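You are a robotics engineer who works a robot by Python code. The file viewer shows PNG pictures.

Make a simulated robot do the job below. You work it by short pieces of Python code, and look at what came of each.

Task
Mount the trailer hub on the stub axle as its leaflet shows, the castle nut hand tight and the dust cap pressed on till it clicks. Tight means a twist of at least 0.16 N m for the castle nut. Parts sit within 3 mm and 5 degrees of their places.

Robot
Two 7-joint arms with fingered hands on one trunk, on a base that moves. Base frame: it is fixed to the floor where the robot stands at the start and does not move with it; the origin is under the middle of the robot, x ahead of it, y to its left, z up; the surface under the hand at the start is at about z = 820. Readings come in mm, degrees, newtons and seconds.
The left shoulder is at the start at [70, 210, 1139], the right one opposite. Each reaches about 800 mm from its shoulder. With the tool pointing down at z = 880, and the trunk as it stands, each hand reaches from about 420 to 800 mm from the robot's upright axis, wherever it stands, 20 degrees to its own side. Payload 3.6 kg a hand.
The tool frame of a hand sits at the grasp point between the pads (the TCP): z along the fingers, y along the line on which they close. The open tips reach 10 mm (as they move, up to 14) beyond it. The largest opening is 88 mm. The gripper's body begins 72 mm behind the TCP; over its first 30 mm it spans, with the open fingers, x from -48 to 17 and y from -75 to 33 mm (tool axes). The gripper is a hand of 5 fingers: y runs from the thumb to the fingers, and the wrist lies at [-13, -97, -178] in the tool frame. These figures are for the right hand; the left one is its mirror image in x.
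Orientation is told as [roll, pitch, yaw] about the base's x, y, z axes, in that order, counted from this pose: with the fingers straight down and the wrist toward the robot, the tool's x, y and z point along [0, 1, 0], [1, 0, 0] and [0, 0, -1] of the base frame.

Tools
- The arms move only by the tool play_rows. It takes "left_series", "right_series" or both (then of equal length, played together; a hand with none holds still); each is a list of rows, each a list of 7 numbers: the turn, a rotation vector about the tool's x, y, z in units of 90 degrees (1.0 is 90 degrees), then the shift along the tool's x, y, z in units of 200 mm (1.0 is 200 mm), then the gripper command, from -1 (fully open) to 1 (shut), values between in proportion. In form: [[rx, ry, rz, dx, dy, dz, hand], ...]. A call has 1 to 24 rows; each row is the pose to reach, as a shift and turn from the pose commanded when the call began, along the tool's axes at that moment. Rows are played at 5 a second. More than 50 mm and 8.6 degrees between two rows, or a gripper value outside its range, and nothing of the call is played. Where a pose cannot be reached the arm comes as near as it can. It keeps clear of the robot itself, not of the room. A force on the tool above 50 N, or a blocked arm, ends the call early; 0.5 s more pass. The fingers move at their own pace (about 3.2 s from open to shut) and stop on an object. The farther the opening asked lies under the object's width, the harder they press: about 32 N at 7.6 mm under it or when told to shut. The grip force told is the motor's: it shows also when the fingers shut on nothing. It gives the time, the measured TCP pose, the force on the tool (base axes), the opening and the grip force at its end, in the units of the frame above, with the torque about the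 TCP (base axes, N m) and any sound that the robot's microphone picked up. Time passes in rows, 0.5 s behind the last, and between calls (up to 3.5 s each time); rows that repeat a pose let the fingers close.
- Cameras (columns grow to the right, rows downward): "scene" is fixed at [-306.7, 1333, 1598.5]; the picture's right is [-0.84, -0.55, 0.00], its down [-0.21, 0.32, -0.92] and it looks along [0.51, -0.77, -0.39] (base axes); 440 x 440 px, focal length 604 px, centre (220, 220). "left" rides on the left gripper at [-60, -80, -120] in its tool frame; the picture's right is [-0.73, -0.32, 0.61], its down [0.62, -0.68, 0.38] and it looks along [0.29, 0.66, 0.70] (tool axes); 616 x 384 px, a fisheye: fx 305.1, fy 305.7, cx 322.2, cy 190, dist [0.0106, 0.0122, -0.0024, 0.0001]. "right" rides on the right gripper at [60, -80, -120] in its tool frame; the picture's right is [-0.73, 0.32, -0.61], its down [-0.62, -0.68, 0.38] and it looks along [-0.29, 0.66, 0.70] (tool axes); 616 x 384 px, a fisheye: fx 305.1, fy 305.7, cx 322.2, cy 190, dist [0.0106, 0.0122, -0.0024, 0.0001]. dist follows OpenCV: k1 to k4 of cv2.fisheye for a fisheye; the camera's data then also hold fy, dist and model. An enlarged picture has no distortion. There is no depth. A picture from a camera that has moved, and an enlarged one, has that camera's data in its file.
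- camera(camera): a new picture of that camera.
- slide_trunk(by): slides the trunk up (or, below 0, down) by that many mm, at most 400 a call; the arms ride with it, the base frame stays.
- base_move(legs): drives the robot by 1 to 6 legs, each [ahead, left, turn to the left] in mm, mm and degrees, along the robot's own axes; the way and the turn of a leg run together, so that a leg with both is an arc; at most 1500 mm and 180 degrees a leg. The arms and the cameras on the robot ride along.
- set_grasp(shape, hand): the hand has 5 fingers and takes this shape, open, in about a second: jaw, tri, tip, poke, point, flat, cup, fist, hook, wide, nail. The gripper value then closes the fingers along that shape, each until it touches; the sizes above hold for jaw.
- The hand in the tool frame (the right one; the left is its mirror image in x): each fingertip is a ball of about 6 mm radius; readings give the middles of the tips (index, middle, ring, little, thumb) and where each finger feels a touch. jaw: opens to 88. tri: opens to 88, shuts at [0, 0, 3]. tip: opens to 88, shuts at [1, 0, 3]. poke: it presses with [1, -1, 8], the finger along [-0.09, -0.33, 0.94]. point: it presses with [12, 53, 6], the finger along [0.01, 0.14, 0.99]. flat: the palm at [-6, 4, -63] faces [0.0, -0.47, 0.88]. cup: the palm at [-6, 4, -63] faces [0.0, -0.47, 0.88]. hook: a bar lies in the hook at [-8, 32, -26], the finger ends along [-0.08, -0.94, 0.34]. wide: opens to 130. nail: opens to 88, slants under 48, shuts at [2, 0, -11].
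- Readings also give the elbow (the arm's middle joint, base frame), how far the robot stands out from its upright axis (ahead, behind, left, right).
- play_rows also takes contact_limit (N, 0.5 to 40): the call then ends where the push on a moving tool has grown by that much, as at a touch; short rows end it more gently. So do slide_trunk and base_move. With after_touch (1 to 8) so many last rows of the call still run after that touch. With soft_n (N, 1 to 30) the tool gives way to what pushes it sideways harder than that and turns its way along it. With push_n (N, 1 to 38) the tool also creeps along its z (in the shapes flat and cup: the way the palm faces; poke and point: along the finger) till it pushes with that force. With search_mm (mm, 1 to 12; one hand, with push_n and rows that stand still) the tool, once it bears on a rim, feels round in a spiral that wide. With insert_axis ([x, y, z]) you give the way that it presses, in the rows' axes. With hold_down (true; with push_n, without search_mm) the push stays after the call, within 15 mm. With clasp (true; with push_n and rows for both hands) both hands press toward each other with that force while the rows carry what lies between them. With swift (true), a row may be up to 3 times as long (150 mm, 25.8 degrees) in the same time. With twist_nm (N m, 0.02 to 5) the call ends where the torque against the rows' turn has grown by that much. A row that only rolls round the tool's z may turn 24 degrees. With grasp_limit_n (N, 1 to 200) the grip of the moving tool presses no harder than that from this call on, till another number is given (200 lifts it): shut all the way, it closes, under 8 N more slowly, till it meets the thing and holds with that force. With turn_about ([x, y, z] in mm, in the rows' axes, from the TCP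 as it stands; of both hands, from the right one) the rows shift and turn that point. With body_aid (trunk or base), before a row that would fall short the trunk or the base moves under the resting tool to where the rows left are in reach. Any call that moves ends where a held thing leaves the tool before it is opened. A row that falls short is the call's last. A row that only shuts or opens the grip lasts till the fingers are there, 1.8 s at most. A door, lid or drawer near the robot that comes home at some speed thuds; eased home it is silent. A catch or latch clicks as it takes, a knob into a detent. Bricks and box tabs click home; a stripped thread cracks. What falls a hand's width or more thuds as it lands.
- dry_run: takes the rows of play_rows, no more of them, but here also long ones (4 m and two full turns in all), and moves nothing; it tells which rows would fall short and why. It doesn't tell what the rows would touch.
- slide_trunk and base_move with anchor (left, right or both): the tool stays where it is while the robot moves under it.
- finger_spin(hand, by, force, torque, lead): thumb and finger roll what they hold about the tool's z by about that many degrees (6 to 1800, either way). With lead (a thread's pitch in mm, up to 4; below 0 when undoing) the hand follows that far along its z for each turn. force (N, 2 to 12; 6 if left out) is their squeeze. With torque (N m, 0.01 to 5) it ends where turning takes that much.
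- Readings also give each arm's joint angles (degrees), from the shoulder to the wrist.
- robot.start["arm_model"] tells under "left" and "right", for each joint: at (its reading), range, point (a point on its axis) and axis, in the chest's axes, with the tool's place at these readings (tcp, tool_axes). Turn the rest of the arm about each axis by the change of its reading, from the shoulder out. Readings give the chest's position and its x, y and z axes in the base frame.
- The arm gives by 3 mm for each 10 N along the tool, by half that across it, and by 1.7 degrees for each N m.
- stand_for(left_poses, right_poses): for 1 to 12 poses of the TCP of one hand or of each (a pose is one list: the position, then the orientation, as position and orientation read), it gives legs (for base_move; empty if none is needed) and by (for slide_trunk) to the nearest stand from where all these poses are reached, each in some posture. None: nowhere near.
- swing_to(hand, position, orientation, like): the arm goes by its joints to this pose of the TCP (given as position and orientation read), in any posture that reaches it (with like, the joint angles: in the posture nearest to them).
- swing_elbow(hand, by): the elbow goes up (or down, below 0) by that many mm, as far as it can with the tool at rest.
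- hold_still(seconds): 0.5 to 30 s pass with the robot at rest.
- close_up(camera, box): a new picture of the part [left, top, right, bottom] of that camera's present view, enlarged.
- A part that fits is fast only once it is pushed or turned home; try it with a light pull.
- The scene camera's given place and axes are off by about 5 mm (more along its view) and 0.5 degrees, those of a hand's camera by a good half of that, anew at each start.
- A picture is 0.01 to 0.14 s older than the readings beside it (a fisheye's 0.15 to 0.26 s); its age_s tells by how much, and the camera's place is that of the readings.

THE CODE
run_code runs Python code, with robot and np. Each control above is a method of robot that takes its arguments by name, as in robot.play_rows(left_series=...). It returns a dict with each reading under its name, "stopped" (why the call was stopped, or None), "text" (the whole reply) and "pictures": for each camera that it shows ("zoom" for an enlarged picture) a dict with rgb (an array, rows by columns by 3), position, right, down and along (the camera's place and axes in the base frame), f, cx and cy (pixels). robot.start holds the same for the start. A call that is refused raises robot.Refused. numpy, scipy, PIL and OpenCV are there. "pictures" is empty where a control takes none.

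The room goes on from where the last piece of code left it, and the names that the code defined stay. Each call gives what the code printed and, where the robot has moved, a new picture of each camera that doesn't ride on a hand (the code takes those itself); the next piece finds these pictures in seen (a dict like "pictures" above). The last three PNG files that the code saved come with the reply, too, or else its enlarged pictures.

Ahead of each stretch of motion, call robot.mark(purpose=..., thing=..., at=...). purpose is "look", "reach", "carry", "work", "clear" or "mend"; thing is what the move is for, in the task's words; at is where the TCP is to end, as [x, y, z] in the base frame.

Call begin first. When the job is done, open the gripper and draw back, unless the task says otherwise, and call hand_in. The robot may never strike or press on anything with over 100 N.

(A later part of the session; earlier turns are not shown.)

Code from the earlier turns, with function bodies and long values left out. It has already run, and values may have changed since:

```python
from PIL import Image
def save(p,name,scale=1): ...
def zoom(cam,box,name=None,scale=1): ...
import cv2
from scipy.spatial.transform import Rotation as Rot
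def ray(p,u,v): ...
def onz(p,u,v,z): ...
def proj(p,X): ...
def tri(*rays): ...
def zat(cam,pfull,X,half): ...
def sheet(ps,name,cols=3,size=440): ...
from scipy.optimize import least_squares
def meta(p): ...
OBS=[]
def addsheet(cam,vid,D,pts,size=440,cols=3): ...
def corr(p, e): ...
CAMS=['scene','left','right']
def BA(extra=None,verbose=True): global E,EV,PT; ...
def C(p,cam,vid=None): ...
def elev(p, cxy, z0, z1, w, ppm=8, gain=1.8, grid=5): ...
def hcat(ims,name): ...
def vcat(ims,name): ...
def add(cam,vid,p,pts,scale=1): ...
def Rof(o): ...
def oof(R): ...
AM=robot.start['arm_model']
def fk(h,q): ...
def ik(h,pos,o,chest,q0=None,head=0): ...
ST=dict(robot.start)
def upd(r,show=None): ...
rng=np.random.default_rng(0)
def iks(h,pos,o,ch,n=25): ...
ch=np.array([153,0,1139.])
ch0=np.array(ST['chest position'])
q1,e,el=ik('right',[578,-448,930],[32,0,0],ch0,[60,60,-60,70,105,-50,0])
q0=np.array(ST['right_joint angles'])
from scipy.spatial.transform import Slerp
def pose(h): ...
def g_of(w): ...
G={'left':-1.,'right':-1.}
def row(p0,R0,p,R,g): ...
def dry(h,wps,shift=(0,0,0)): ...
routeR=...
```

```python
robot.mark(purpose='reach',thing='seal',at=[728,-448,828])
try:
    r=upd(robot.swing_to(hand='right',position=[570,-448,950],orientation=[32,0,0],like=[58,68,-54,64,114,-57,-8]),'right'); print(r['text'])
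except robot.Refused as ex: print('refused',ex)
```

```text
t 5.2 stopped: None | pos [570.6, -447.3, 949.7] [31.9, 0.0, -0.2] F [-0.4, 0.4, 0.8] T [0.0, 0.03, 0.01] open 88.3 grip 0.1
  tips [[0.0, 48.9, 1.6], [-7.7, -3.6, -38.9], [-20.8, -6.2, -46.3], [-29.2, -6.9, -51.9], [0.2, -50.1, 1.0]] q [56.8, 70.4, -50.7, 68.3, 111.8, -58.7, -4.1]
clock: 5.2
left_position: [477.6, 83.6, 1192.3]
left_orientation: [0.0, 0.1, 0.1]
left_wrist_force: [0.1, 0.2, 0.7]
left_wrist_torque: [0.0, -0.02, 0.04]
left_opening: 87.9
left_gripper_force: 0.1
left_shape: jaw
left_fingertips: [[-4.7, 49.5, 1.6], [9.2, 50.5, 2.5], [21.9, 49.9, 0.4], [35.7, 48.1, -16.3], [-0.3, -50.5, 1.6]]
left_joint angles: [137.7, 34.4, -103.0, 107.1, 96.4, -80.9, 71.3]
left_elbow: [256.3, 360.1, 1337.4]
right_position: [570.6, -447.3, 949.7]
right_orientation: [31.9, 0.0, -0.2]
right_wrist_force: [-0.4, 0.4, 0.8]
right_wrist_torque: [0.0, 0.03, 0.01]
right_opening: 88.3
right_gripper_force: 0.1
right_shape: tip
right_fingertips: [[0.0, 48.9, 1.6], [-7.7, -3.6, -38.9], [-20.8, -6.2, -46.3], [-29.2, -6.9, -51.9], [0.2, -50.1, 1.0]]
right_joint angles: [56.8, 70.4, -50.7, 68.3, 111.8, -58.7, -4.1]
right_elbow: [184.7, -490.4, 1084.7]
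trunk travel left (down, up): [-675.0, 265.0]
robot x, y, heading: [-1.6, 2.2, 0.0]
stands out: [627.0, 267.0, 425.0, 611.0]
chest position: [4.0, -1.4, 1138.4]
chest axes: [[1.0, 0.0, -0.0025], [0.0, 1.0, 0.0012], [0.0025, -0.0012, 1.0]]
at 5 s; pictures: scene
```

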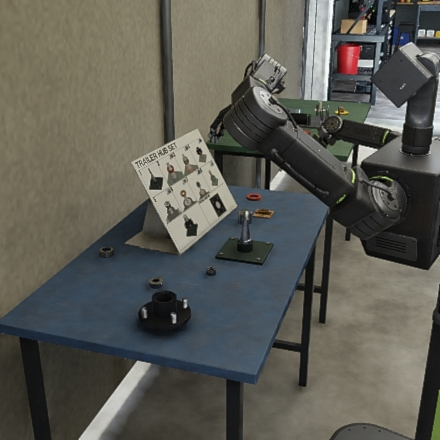

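```python
from scipy.ndimage import map_coordinates, gaussian_filter
FULL={}
def cam(c):
    FULL[c]=robot.camera(camera=c)['pictures'][c]; return FULL[c]
def zobj(c,X,rad):
    p=C(FULL[c],c); d=np.linalg.norm(np.array(X)-p['position']); half=int(np.clip(np.ceil(p['f']*rad/d),8,190))
    return zat(c,p,X,half)
def topview(p,X,w,size=440,gain=1.6,R=np.eye(3)):
    s=(np.arange(size)+.5)/size*2*w-w; A,B=np.meshgrid(s,s)   # image right=-y, down=-x
    P=np.array(X)-A[...,None]*R[:,1]-B[...,None]*R[:,0]
    uv=proj(p,P.reshape(-1,3)).reshape(size,size,2).astype(np.float32)-.5
    im=cv2.remap(p['rgb'].astype(np.uint8),uv[...,0],uv[...,1],cv2.INTER_CUBIC)
    return (255*np.clip(im/255.,0,1)**(1/gain)).astype(np.uint8)
def fitc(p,X,radii,search=6,w=None,size=440,R=np.eye(3),label=''):
    w=w or max(radii)+search+3; im=topview(p,X,w,size,R=R); ppm=size/2/w
    f=gaussian_filter(im.astype(float),(1.2,1.2,0)); gy,gx=np.gradient(f,axis=(0,1))
    th=np.linspace(0,2*np.pi,120,endpoint=False); cs,sn=np.cos(th),np.sin(th)
    rr=np.array(radii,float)[:,None]
    def score(a,b,s):
        u=(a+w+s*rr*cs)*ppm-.5; v=(b+w+s*rr*sn)*ppm-.5; g=0
        for k in range(3): g=g+(map_coordinates(gx[...,k],[v,u],order=1)*cs+map_coordinates(gy[...,k],[v,u],order=1)*sn)**2
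        return np.mean(g**.25)
    gr=np.arange(-search,search+.01,.4); best=max(((score(a,b,1),a,b) for a in gr for b in gr))
    from scipy.optimize import minimize
    o=min((minimize(lambda x:-score(x[0],x[1],1+x[2]/max(radii)),[best[1],best[2],s0],method='Nelder-Mead',options=dict(initial_simplex=np.array([best[1],best[2],s0])+np.r_[np.zeros((1,3)),.3*np.eye(3)],xatol=.01)) for s0 in(-.4,0,.4)),key=lambda o:o.fun)
    a,b,s=o.x; s=1+s/max(radii); Xn=np.array(X)-a*R[:,1]-b*R[:,0]
    im=im.copy()
    for r_ in radii:
        for t in th[::3]: cv2.circle(im,(int((a+w+s*r_*np.cos(t))*ppm),int((b+w+s*r_*np.sin(t))*ppm)),1,(0,255,0),-1)
    cv2.drawMarker(im,(size//2,size//2),(255,0,0),markerSize=10); cv2.putText(im,label,(3,14),0,.5,(255,255,0))
    return Xn,s,im
RAD={'seal':[17.65],'washer':[8.4,17],'b1':[13.6],'b2':[9.65,19.4],'top':[6.7],'cap':[22.5],'hub':[29],'nut':[8.4]}
PEND=[]
def look(c,vid,names,search=6):
    ims=[]
    for n in names:
        z=zobj(c,PT[n],max(RAD[n])+search+6); p=C(z,c); X,s,im=fitc(p,PT[n],RAD[n],search,label=f'{vid} {n}')
        u,v=proj(p,X)[0]; PEND.append((c,vid,meta(z),n,u,v)); ims.append(im); print(vid,n,X.round(2),'d',(X-PT[n])[:2].round(2),'scale',round(s,3))
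    return ims
def commit(skip=()):
    for o in PEND:
        if (o[1],o[3]) in skip or o[3] in skip: continue
        OBS[:]=[x for x in OBS if not(x[1]==o[1] and x[3]==o[3])]; OBS.append(o)
    PEND.clear()
save(cam('right'),'b.png',2); cam('left'); cam('scene')
ims=look('right','r1',['seal','washer','cap'])+look('left','l0',['seal','washer','cap','top','b1','b2'])+look('scene','s',['seal','washer','b1','b2','top','hub'],3)
sheet(ims,'a.png',cols=4,size=380)
```

```text
r1 seal [ 725.63 -447.14  827.19] d [-2.17  0.44] scale 0.99
r1 washer [ 619.85 -332.56  833.61] d [-2.51  1.54] scale 1.002
r1 cap [ 638.35 -242.92  856.66] d [-2.18  0.32] scale 0.997
l0 seal [ 728.49 -447.71  827.19] d [ 0.69 -0.12] scale 0.997
l0 washer [ 622.68 -334.16  833.61] d [ 0.33 -0.06] scale 1.001
l0 cap [ 641.25 -242.72  856.66] d [0.72 0.52] scale 0.998
l0 top [523.3  -50.14 950.78] d [ 0.77 -0.3 ] scale 1.02
l0 b1 [852.   185.85 833.8 ] d [-0.28  0.17] scale 0.996
l0 b2 [612.56 252.41 832.74] d [-0.03  0.12] scale 1.002
s seal [ 727.69 -447.44  827.19] d [-0.12  0.14] scale 0.992
s washer [ 622.12 -333.98  833.61] d [-0.24  0.11] scale 0.999
s b1 [852.07 185.98 833.8 ] d [-0.2   0.29] scale 1.003
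s b2 [612.53 252.46 832.74] d [-0.07  0.16] scale 1.002
s top [520.67 -47.5  950.78] d [-1.86  2.34] scale 0.988
s hub [481.46 380.15 888.3 ] d [ 0.42 -0.38] scale 0.999
at 5 s; pictures: b.png, a.png
```

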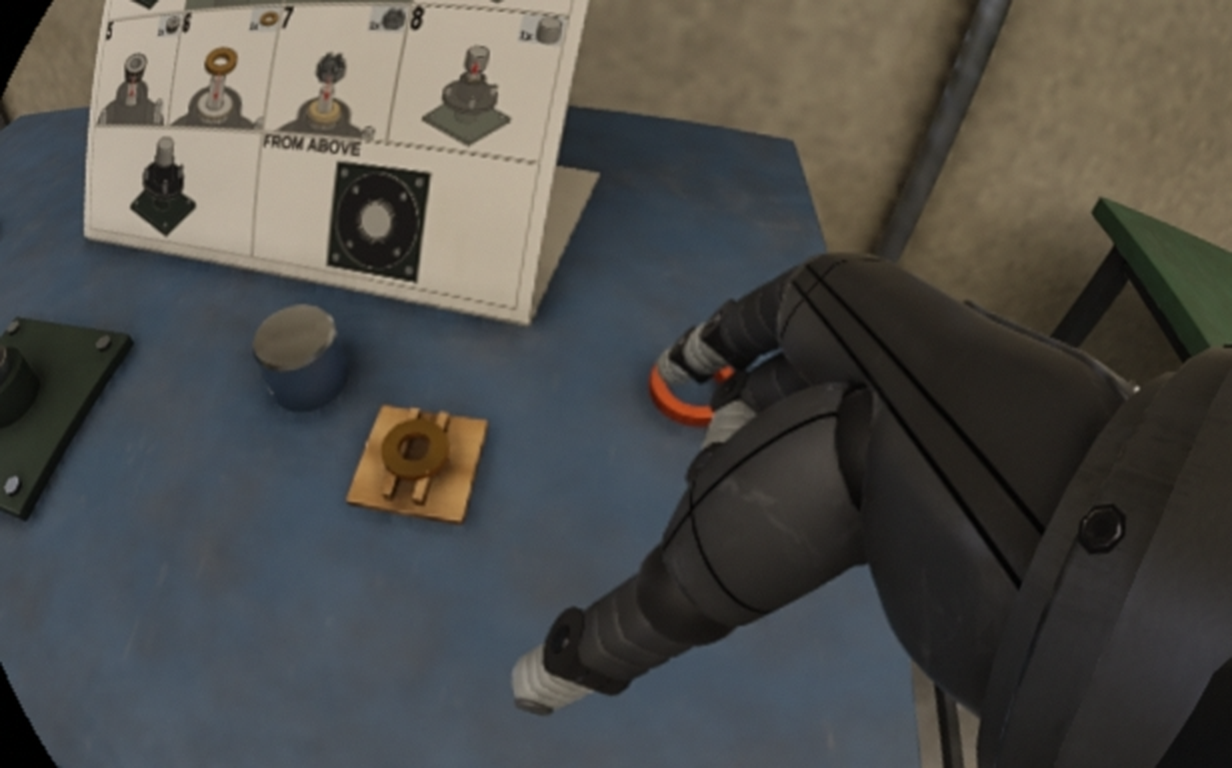

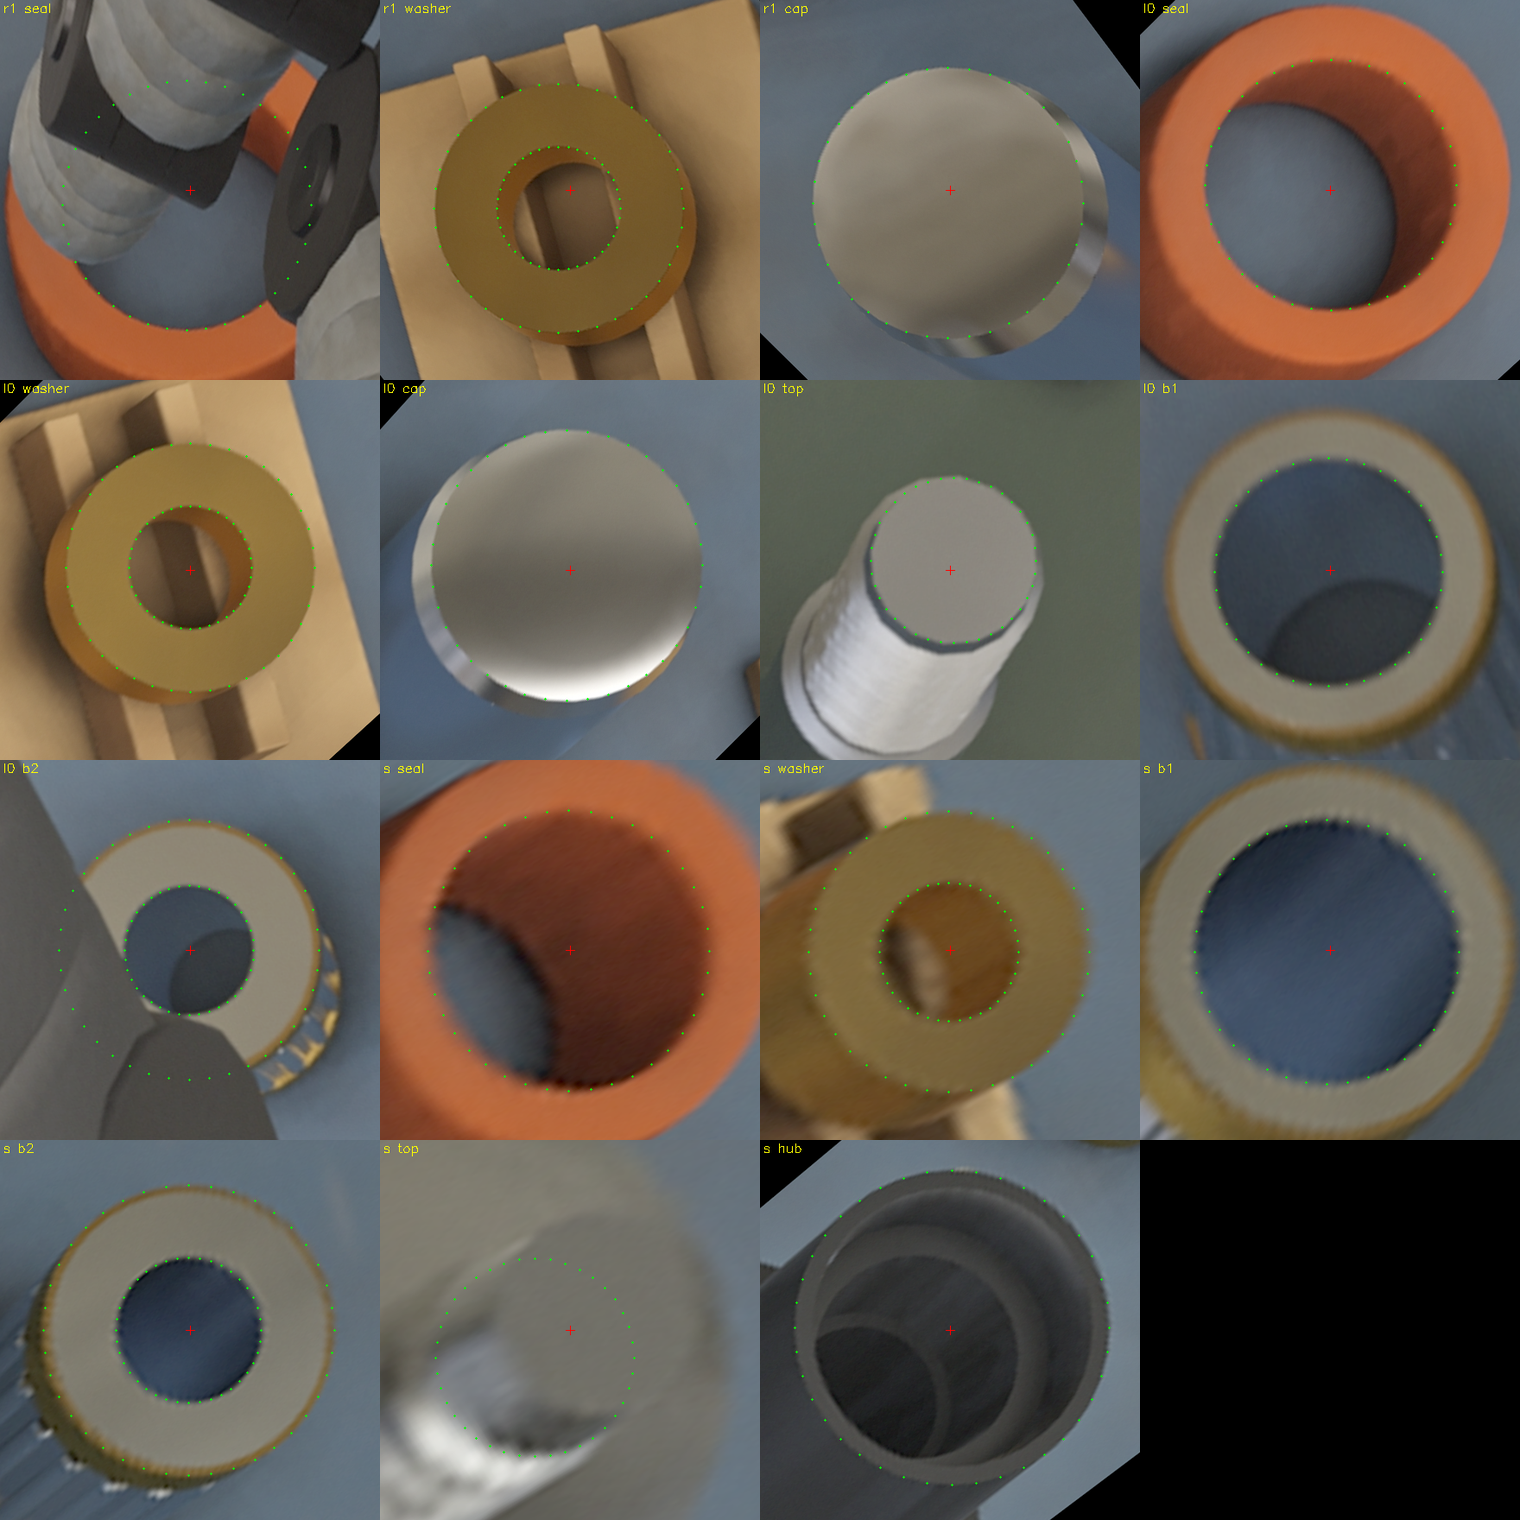

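```python
PEND[:]=[(o[0],'l1' if o[1]=='l0' else o[1])+o[2:] for o in PEND]
o=[o for o in PEND if o[1]=='s' and o[3]=='top'][0]; PEND.remove(o) if False else None
uv=proj(C(o[2],'scene'),PT['top']+[1.3,-2.5,0])[0]
PEND[:]=[x for x in PEND if not(x[1]=='s' and x[3]=='top')]+[o[:4]+tuple(uv)]
commit(); BA()
BL=np.array([666.7,71.9,822.9]);BR=np.array([733,-341.2,823.2]);TL=np.array([814.1,96,1084])
z=zoom('right',[110,0,290,160]); p=C(z,'right')
ex=(BR-BL)/np.linalg.norm(BR-BL); ey=(TL-BL); ey-=ex*(ey@ex); ey/=np.linalg.norm(ey)
Rl=np.stack([ey,-ex,np.cross(ey,-ex)],1)
Image.fromarray(topview(p,BL+ex*300+ey*95,115,1150,1.2,R=Rl)).save('a.png')
```

```text
scene [-1.5  0.   7.2] [-0.13 -0.13 -0.15] +- [3.1 3.3 5.8] [0.1  0.11 0.18]
left [-1.2  2.  -3.3] [-0.03  0.05  0.17] +- [1.6 1.5 1.9] [0.14 0.14 0.12]
right [ 0.2 -0.1  4.1] [-0.11 -0.11 -0.04] +- [1.7 1.6 2.2] [0.14 0.14 0.13]
bpm [589.8 -88.5 832. ] [2.2 1.5 1.6]
bmm [ 482.  -118.7  831.9] [2.2 1.5 1.6]
bpp [560.   19.1 832. ] [2.2 1.6 1.7]
bmp [452.  -10.9 832.6] [2.2 1.5 1.6]
nut [527.8 116.5 829.7] [2.2 1.6 1.6]
stA [454.4 335.8 872.7] [2.2 2.  1.7]
top [520.7 -49.6 952.2] [2.  1.4 1.5]
washer [ 619.2 -332.   835.6] [2.3 1.7 1.4]
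seal [ 724.7 -445.7  828.2] [2.6 1.9 1.6]
b1 [849.7 185.3 834.1] [2.6 1.9 2.1]
b2 [610.7 252.  833.4] [2.2 1.8 1.8]
cap [ 638.  -242.   857.6] [2.2 1.6 1.4]
stC [504.4 424.1 873.4] [2.2 2.2 1.8]
hub [479.6 379.8 889.4] [2.2 2.1 1.7]
worst [('l0', 'top', np.float64(0.58)), ('l0', 'seal', np.float64(0.56)), ('s', 'top', np.float64(0.55)), ('s', 'nut', np.float64(0.45)), ('r0', 'nut', np.float64(0.35)), ('s', 'seal', np.float64(0.35))] cost 12.072112747404505
at 5 s; pictures: a.png
```

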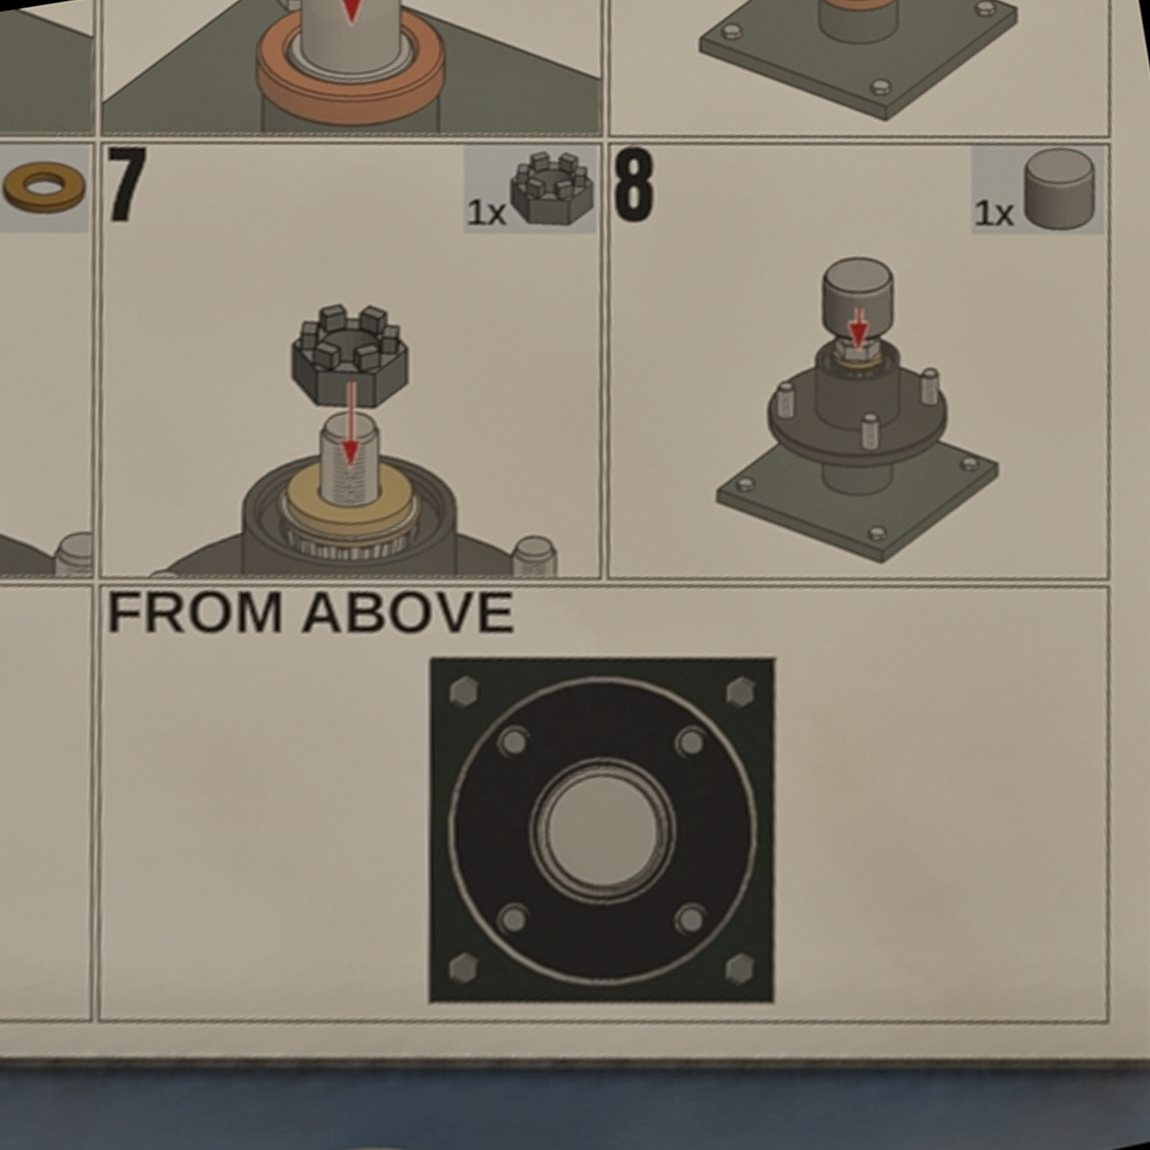

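```python
robot.mark(purpose='reach',thing='seal',at=[725,-446,830])
r=upd(robot.base_move(legs=[[150,0,0]]),'right'); print(r['robot x, y, heading'],r['chest position'],r['chest axes'],r['left_position'])
save(cam('right'),'b.png',2); save(cam('left'),'c.png',2)
ims=look('right','r2',['seal','washer','cap'],8)+look('left','l2',['seal','washer','cap','top','b1','b2'],8)
sheet(ims,'a.png',cols=5,size=300)
```

```text
t 7.2 stopped: None | pos [717.0, -453.6, 948.4] [32.0, 0.2, -0.6] F [0.1, 0.1, -1.2] T [-0.03, 0.0, 0.0] open 88.3 grip 0.0
  tips [[0.0, 48.9, 1.6], [-7.7, -3.6, -38.9], [-20.8, -6.2, -46.3], [-29.2, -6.9, -51.9], [0.2, -50.1, 1.0]] q [56.9, 70.3, -50.7, 68.1, 111.7, -58.9, -4.1]
[149.0, -0.1, -0.4] [152.6, -1.3, 1140.2] [[1.0, -0.009, -0.004], [0.009, 1.0, 0.0012], [0.004, -0.0013, 1.0]] [630.3, 78.6, 1190.7]
r2 seal [ 726.36 -446.43  828.24] d [ 1.63 -0.71] scale 0.993
r2 washer [ 622.54 -334.12  835.56] d [ 3.36 -2.08] scale 0.981
r2 cap [ 641.31 -245.77  857.61] d [ 3.27 -3.81] scale 0.98
l2 seal [ 716.73 -453.72  828.24] d [-8. -8.] scale 0.977
l2 washer [ 611.17 -340.04  835.56] d [-8. -8.] scale 0.976
l2 cap [ 639.94 -240.9   857.61] d [1.9  1.06] scale 1.045
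l2 top [523.41 -50.89 952.24] d [ 2.66 -1.29] scale 1.016
l2 b1 [850.98 182.39 834.1 ] d [ 1.26 -2.91] scale 0.99
l2 b2 [613.27 249.99 833.43] d [ 2.59 -1.98] scale 1.001
at 7 s; pictures: scene, b.png, c.png, a.png
```

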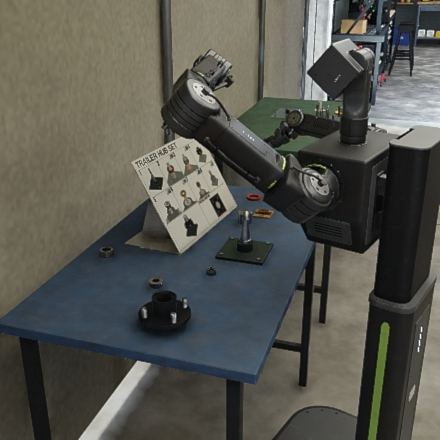

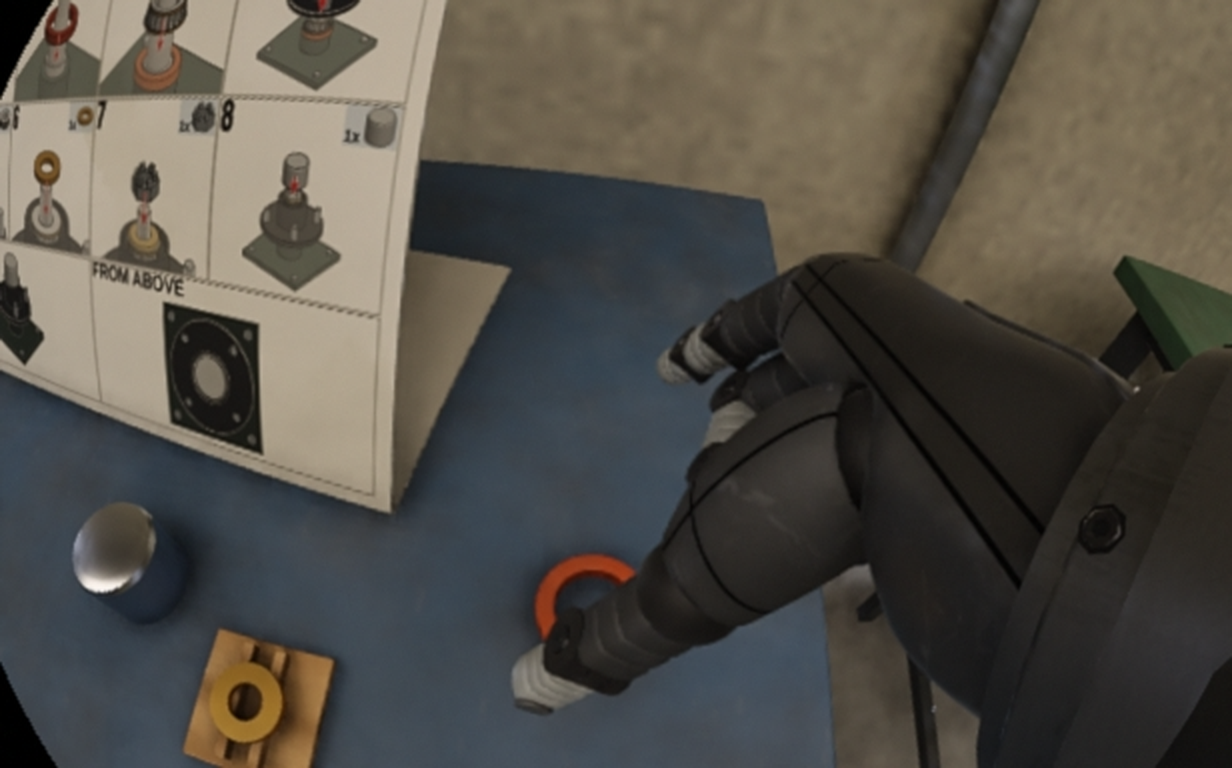

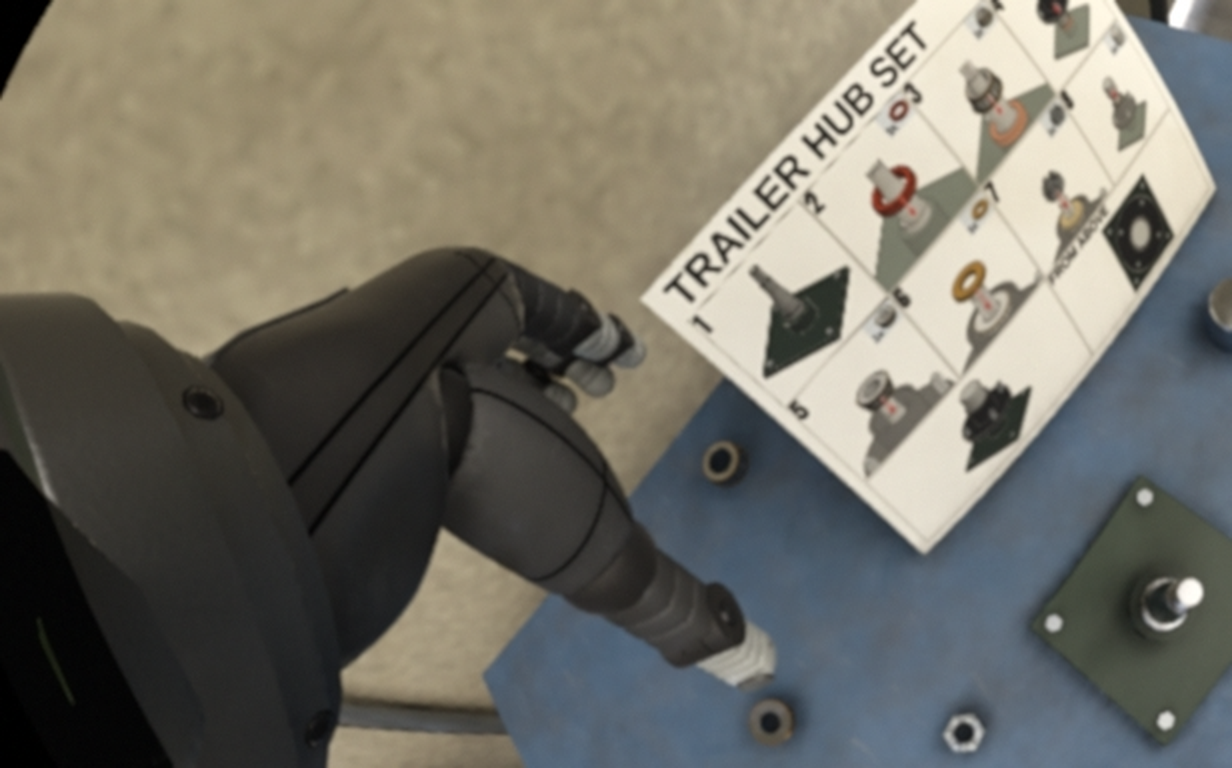

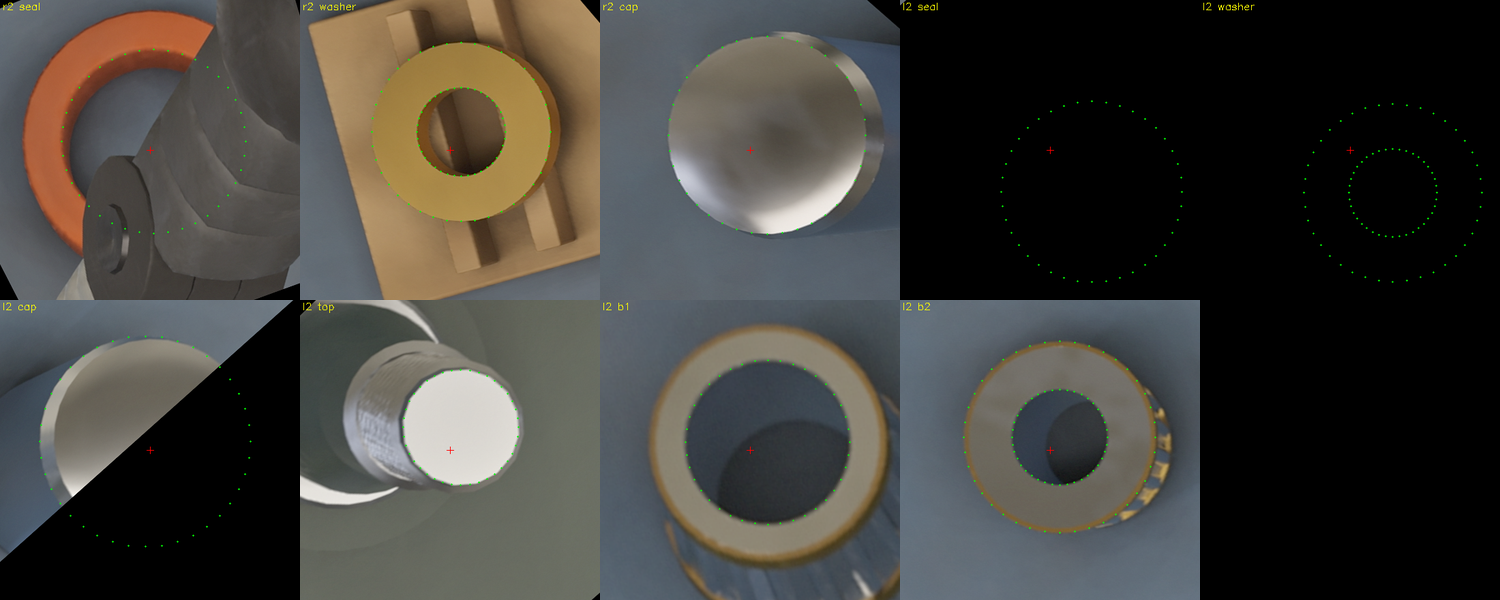

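```python
SC={}  # (vid,name): distance implied by nominal radius
def look(c,vid,names,search=6):
    ims=[]
    for n in names:
        z=zobj(c,PT[n],max(RAD[n])+search+6); p=C(z,c); X,s,im=fitc(p,PT[n],RAD[n],search,label=f'{vid} {n}')
        u,v=proj(p,X)[0]; PEND.append((c,vid,meta(z),n,u,v)); ims.append(im); SC[(vid,n)]=np.linalg.norm(X-p['position'])/s
        print(vid,n,X.round(2),'d',(X-PT[n])[:2].round(2),'scale',round(s,3))
    return ims
PEND.clear(); cam('scene')
look('right','r2',['seal','washer','cap'],6);look('left','l2',['top','b1','b2'],6);look('scene','s',['seal','washer','b1','b2','hub'],3); commit(); SC.pop(('r2','seal'))
for n,s,X in (('washer',1.002,[619.85,-332.56,833.61]),('cap',.997,[638.35,-242.92,856.66])):
    o=[o for o in OBS if o[1]=='r1' and o[3]==n][0]; SC[('r1',n)]=np.linalg.norm(X-corr(o[2],np.array([1.1,.9,4.4,0,0,0]))['position'])/s
from scipy.sparse import lil_matrix
VW={}
def BA(extra=None,verbose=True,only=None):
    global E,PT,EV,KS
    names=[n for n in dict.fromkeys(o[3] for o in OBS) if len({o[1] for o in OBS if o[3]==n})>=2]
    obs=[o for o in OBS if o[3] in names]; views=sorted({o[1] for o in obs}); nv=len(views); nn=len(names)
    X0=[tri(*[ray(o[2],o[4],o[5]) for o in obs if o[3]==n])[0] for n in names]
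    ci=np.array([CAMS.index(o[0]) for o in obs]); vi=np.array([views.index(o[1]) for o in obs]); ni=np.array([names.index(o[3]) for o in obs])
    qs=[corr(o[2],np.zeros(6)) for o in obs]; M=np.array([np.stack([q['right'],q['down'],q['along']],1) for q in qs]); O=np.array([q['position'] for q in qs])
    dc=np.array([m.T@ray(q,o[4],o[5])[1] for m,q,o in zip(M,qs,obs)]); ds=np.array([SC.get((o[1],o[3]),np.nan) for o in obs]); ok=~np.isnan(ds)
    sg=np.array([.06/max(RAD.get(o[3],[10])) for o in obs])
    sv=np.array([np.array([.5]*3+[np.radians(.1)]*3)*(1e-3 if v=='s' else VW.get(v,1)) for v in views]); se=np.array([np.array([4,4,7]+[np.radians(.4)]*3)*k for k in(1,.55,.55)])
    def un(x): return x[:18].reshape(3,6),x[18:18+6*nv].reshape(nv,6),x[18+6*nv:18+6*nv+3*nn].reshape(nn,3),x[18+6*nv+3*nn:]
    def res(x,raw=False):
        e,ev,P,k=un(x); ee=e[ci]+ev[vi]; o=O+np.einsum('nij,nj->ni',M,ee[:,:3]); d=np.einsum('nij,nj->ni',M,Rot.from_rotvec(ee[:,3:]).apply(dc))
        w=P[ni]-o; dist=np.linalg.norm(w,axis=1); cr=np.cross(w,d)
        if raw: return cr
        r=[(cr/(0.1+dist*np.where(ci==0,.0002,.0005))[:,None]).ravel(),((dist/ds-1-k[ni])/sg)[ok],(e/se).ravel(),(ev/sv).ravel(),k/.03]
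        if extra: r.append(extra(dict(zip(names,P)),dict(zip(CAMS,e))))
        return np.concatenate(r)
    s=least_squares(res,np.r_[np.zeros(18+6*nv),np.ravel(X0),np.zeros(nn)],x_scale='jac'); e,ev,P,k=un(s.x)
    E=dict(zip(CAMS,e));EV=dict(zip(views,ev));PT.update(dict(zip(names,P)));KS=dict(zip(names,k))
    sd=un(np.sqrt(np.diag(np.linalg.inv(s.jac.T@s.jac))))
    if verbose:
        for i,c in enumerate(CAMS): print(c,e[i,:3].round(1),np.degrees(e[i,3:]).round(2),'+-',sd[0][i,:3].round(1),np.degrees(sd[0][i,3:]).round(2))
        for i,n in enumerate(names):
            if only is None or n in only: print(n,P[i].round(1),sd[2][i].round(1),round(k[i],3))
        rr=np.linalg.norm(res(s.x,True),axis=1); print('worst',[(obs[i][1],obs[i][3],round(float(rr[i]),2)) for i in np.argsort(-rr)[:5]],'cost',round(s.cost,1))
BA()
for v in EV: print(v,EV[v][:3].round(1),np.degrees(EV[v][3:]).round(2))
def tipview(h,c=None,idx=(0,4),rad=16):
    c=c or h; p0,R0=pose(h); ims=[]
    for i in idx:
        X=p0+R0@np.array(ST[h+'_fingertips'][i]); p=C(zobj(c,X,rad+3),c); d=p['position']-X; d/=np.linalg.norm(d)
        a=np.cross(d,p['right']); a/=np.linalg.norm(a); im=topview(p,X,rad,440,R=np.stack([a,np.cross(d,a),d],1)).copy()
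        cv2.circle(im,(220,220),int(6*220/rad),(0,255,0),1); cv2.drawMarker(im,(220,220),(255,0,0)); ims.append(im)
    return ims
sheet(tipview('right')+tipview('left'),'a.png',cols=2)
```

```text
r2 seal [ 726.47 -446.44  828.24] d [ 1.73 -0.72] scale 0.992
r2 washer [ 622.54 -334.1   835.56] d [ 3.37 -2.07] scale 0.981
r2 cap [ 641.33 -245.68  857.61] d [ 3.3  -3.72] scale 0.979
l2 top [523.46 -50.9  952.24] d [ 2.72 -1.29] scale 1.013
l2 b1 [850.97 182.4  834.1 ] d [ 1.25 -2.9 ] scale 0.99
l2 b2 [613.26 249.98 833.43] d [ 2.58 -1.98] scale 1.0
s seal [ 725.31 -446.65  828.24] d [ 0.58 -0.93] scale 0.991
s washer [ 619.01 -331.57  835.56] d [-0.17  0.47] scale 0.996
s b1 [849.84 185.23 834.1 ] d [ 0.13 -0.06] scale 0.999
s b2 [610.85 251.73 833.43] d [ 0.17 -0.23] scale 1.0
s hub [479.87 379.73 889.36] d [ 0.29 -0.05] scale 0.995
scene [-2.9  0.3 -1.1] [-0.17 -0.09 -0.12] +- [3.  3.2 5. ] [0.1  0.1  0.17]
left [-3.1  2.6 -5.1] [-0.13  0.08  0.21] +- [1.4 1.5 1.9] [0.13 0.14 0.11]
right [2.9 0.7 2.9] [-0.25 -0.24 -0.04] +- [1.6 1.6 2.2] [0.14 0.13 0.13]
bpm [589.8 -88.5 829.9] [2.1 1.4 1.7] -0.0
bmm [ 481.2 -118.9  829.8] [2.1 1.4 1.7] 0.0
bpp [559.6  20.  830.3] [2.1 1.5 1.7] 0.0
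bmp [450.9 -10.2 830.8] [2.1 1.4 1.6] 0.0
nut [527.2 118.  828.2] [2.1 1.5 1.6] 0.0
stA [453.4 338.8 871.8] [2.1 1.8 1.7] -0.0
top [520.6 -49.3 950.9] [2.  1.3 1.5] 0.021
washer [ 619.7 -334.3  832.9] [2.2 1.7 1.6] 0.002
seal [ 725.7 -448.8  825.7] [2.3 1.8 1.8] -0.004
b1 [850.6 186.9 832.6] [2.4 1.7 2. ] 0.0
b2 [610.6 254.3 832.3] [2.1 1.7 1.7] 0.006
cap [ 638.8 -243.5  854.9] [2.1 1.6 1.6] 0.002
stC [503.7 427.4 872.6] [2.1 2.  1.7] 0.0
hub [478.7 383.  888.6] [2.1 1.9 1.7] -0.001
worst [('s', 'top', 0.63), ('l0', 'top', 0.61), ('l0', 'seal', 0.49), ('l2', 'b1', 0.47), ('s', 'nut', 0.44)] cost 30.0
l0 [-0.1 -0.3  0.3] [ 0.02  0.03 -0.02]
l1 [ 0.1 -0.   0.1] [0.05 0.04 0.02]
l2 [-0.2  0.5 -0.4] [-0.1  -0.06  0.04]
r0 [-0.2  0.1 -0. ] [ 0.01 -0.05 -0.02]
r1 [0.2 0.  1.1] [-0.01  0.12  0.01]
r2 [ 0.1 -0.1 -1. ] [-0.06 -0.12  0.  ]
s [-0.  0. -0.] [-0. -0. -0.]
at 7 s; pictures: a.png
```

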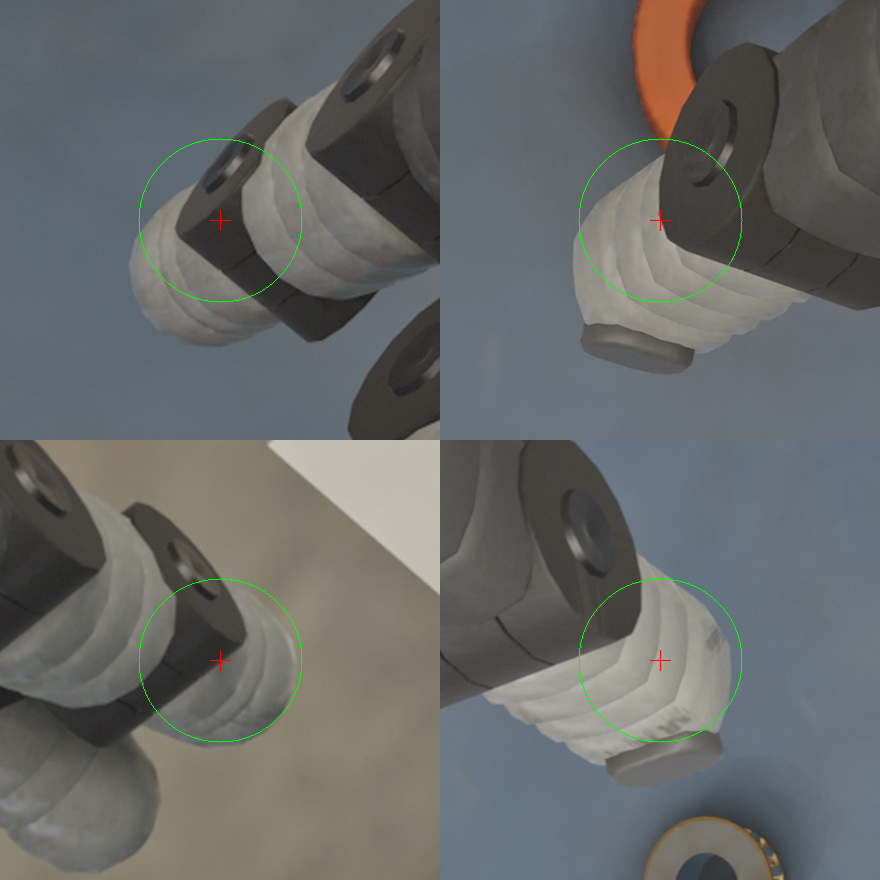

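```python
TIPO=[]
def addtip(h,i,uv,rad=16):
    p0,R0=pose(h); X=p0+R0@np.array(ST[h+'_fingertips'][i]); z=meta(zobj(h,X,rad+3)); p=C(z,h); d=p['position']-X; d/=np.linalg.norm(d)
    a=np.cross(d,p['right']); a/=np.linalg.norm(a); Y=X-(uv[0]-220)/220*rad*np.cross(d,a)-(uv[1]-220)/220*rad*a
    TIPO.append((h,z,X,proj(p,Y)[0]))
addtip('right',0,(212,265));addtip('right',4,(215,260));addtip('left',0,(217,225));addtip('left',4,(208,230))
def xtra(P,e):
    r=[]
    for h,z,X,uv in TIPO:
        o,d=ray(corr(z,e[h]),*uv); r+=list(np.cross(X-o,d)/.35)
    return np.array(r)
VW.update({v:2.5 for v in('l0','l1','r0','r1')})
BA(xtra)
for v in EV: print(v,EV[v][:3].round(1),np.degrees(EV[v][3:]).round(2))
def plan(h,wps,step=40,ang=7.5,smooth=True):
    # wps: (pos, orientation or R, grip or None); returns absolute poses per row
    p,R=pose(h); g=G[h]; out=[]
    for w in wps:
        p1=np.array(w[0],float); R1=R if w[1] is None else (Rof(w[1]) if np.ndim(w[1])==1 else w[1]); g1=g if len(w)<3 or w[2] is None else w[2]
        st=w[3] if len(w)>3 else step
        n=max(1,int(np.ceil(max(np.linalg.norm(p1-p)/st,np.degrees(Rot.from_matrix(R.T@R1).magnitude())/ang))))
        sl=Slerp([0,1],Rot.from_matrix([R,R1]))
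        for t in np.arange(1,n+1)/n: out.append((p+(p1-p)*t,sl(t).as_matrix(),g1))
        p,R,g=p1,R1,g1
    return out
def play(show=True,left=None,right=None,**kw):
    P={h:list(x) for h,x in(('left',left),('right',right)) if x}; n=max(len(x) for x in P.values()); args={}
    assert n<=24,n
    for h,x in P.items():
        x+= [x[-1]]*(n-len(x)); p0,R0=pose(h); args[h+'_series']=[row(p0,R0,*w) for w in x]
    r=robot.play_rows(**args,**kw)
    for h,x in P.items(): G[h]=x[-1][2]; upd(r,h if show else None)
    return r
def go(h,wps,step=40,ang=7.5,hold=0,**kw):
    x=plan(h,wps,step,ang); return play(**{h:x+[x[-1]]*hold},**kw)
Rs=Rof([32,0,0]); tgt=np.r_[PT['seal'][:2],848]-Rs@[0,0,6]
robot.mark(purpose='reach',thing='seal',at=[float(x) for x in tgt-[0,0,22]])
r=go('right',[(tgt,Rs,g_of(64))],step=25,hold=1)
save(cam('right'),'b.png',2)
sheet(look('right','r3',['seal'],6)+tipview('right'),'a.png')
```

```text
scene [-0.6  1.3  2.6] [-0.1  -0.23 -0.14] +- [2.7 3.1 4.6] [0.1  0.08 0.17]
left [-2.1  2.3 -4.4] [-0.09 -0.11  0.06] +- [0.5 0.5 0.8] [0.14 0.13 0.11]
right [ 3.1 -1.9  3.3] [-0.07 -0.13 -0.14] +- [0.5 0.6 0.8] [0.16 0.15 0.12]
bpm [592.5 -88.9 830.6] [0.9 0.8 1.3] 0.0
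bmm [ 484.1 -119.5  830.5] [0.8 0.8 1.3] -0.0
bpp [562.2  19.3 830.8] [1.  0.9 1.3] -0.0
bmp [453.7 -11.  831.3] [0.9 0.9 1.3] -0.0
nut [529.6 117.1 828.6] [1.  1.  1.3] -0.0
stA [455.5 337.3 871.8] [1.2 1.4 1.4] 0.0
top [523.  -49.7 951.4] [0.7 0.7 1. ] 0.017
washer [ 623.1 -334.4  833.7] [0.8 0.7 1.2] 0.0
seal [ 729.2 -448.6  826.8] [1.  0.7 1.5] -0.005
b1 [852.6 186.6 833.4] [1.5 1.2 1.7] -0.001
b2 [612.7 253.3 832.5] [1.2 1.2 1.4] 0.005
cap [ 642.  -243.7  855.5] [0.8 0.7 1.2] 0.0
stC [505.6 425.9 872.6] [1.3 1.6 1.5] 0.0
hub [480.7 381.4 888.5] [1.3 1.5 1.4] -0.002
worst [('s', 'top', 0.59), ('l0', 'top', 0.55), ('l0', 'seal', 0.54), ('s', 'nut', 0.45), ('l2', 'b1', 0.42)] cost 24.2
l0 [-0.8 -1.3  1.2] [ 0.03  0.14 -0.03]
l1 [-0.2 -0.4  0.9] [ 0.12  0.1  -0.02]
l2 [-0.2  0.3 -0.3] [-0.03 -0.07  0.04]
r0 [-0.2  1.1  0.8] [-0.04 -0.01 -0.01]
r1 [0.3 0.3 3. ] [-0.06  0.15 -0.  ]
r2 [ 0.1  0.  -0.6] [-0.04 -0.06 -0.03]
s [-0.  0.  0.] [-0. -0. -0.]
t 8.5 stopped: None | pos [726.7, -451.6, 852.2] [31.9, -0.1, -0.1] F [-0.5, 0.3, -0.3] T [0.01, 0.0, 0.0] open 64.4 grip 0.1
  tips [[-0.3, 37.1, 3.9], [-7.5, -3.3, -38.6], [-20.8, -6.2, -46.3], [-30.8, -7.0, -52.5], [0.2, -38.0, 3.0]] q [48.6, 61.8, -49.2, 57.0, 114.2, -53.4, -16.6]
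   {"right joints allow a turn about the tool's z of": [100.0, -30.0]}
r3 seal [ 728.56 -448.77  826.78] d [-0.63 -0.18] scale 1.005
at 9 s; pictures: scene, b.png, a.png
```

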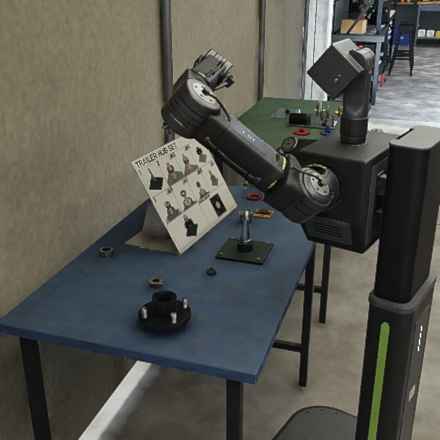

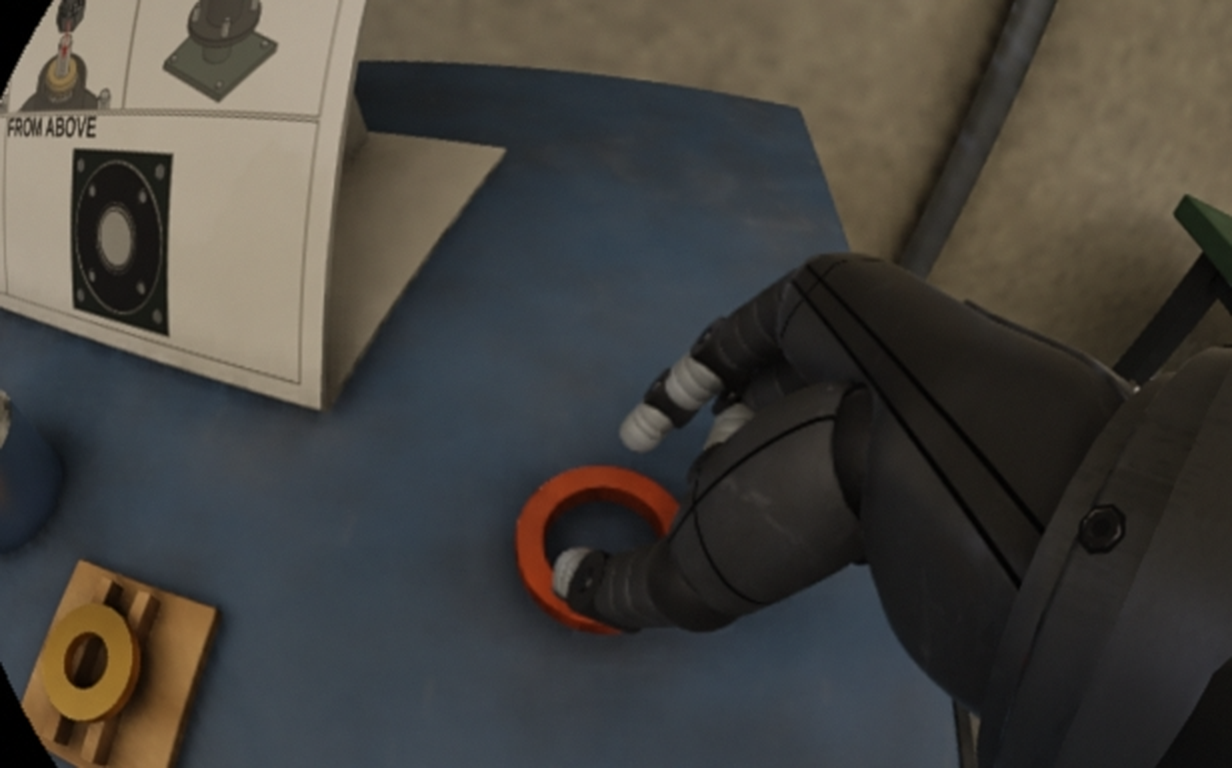

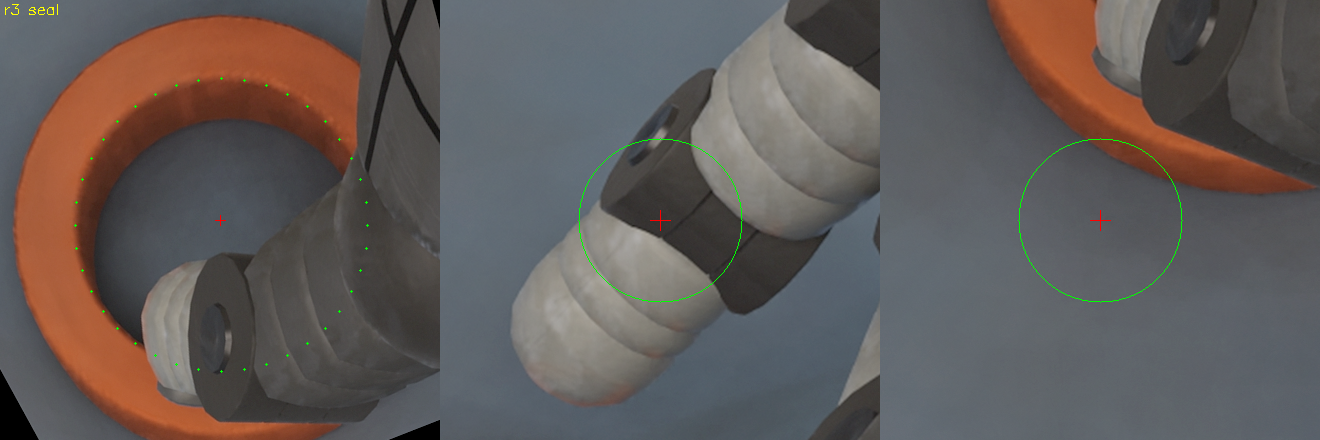

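```python
r=robot.camera(camera='right'); print(r['text']); print([k for k in r]); FULL['right']=r['pictures']['right']; print(meta(FULL['right']))
dry('right',[list(ST['right_position'])+list(ST['right_orientation'])])
cam('scene')
sheet(tipview('right',rad=25)+tipview('right','scene',rad=25),'a.png',cols=2)
```

```text
taken
['stopped', 'text', 'taken', 'pictures']
{'position': array([ 647.1, -463.4,  985.4]), 'right': array([ 0.3218, -0.9375,  0.1325]), 'down': array([-0.6803, -0.3263, -0.6562]), 'along': array([ 0.6585,  0.1209, -0.7428]), 'f': 305.1, 'cx': 322.2, 'cy': 190.0, 'fy': 305.7, 'dist': array([ 0.0106,  0.0122, -0.0024,  0.0001]), 'model': 'fisheye', 'age_s': 0.25}
every row is in reach
right fingertips at the last pose, as now bent (base frame): [[764.0, -450.0, 851.0], [724.0, -478.0, 884.0], [721.0, -494.0, 882.0], [720.0, -506.0, 882.0], [689.0, -450.0, 852.0]]
at 9 s; pictures: scene, a.png
```

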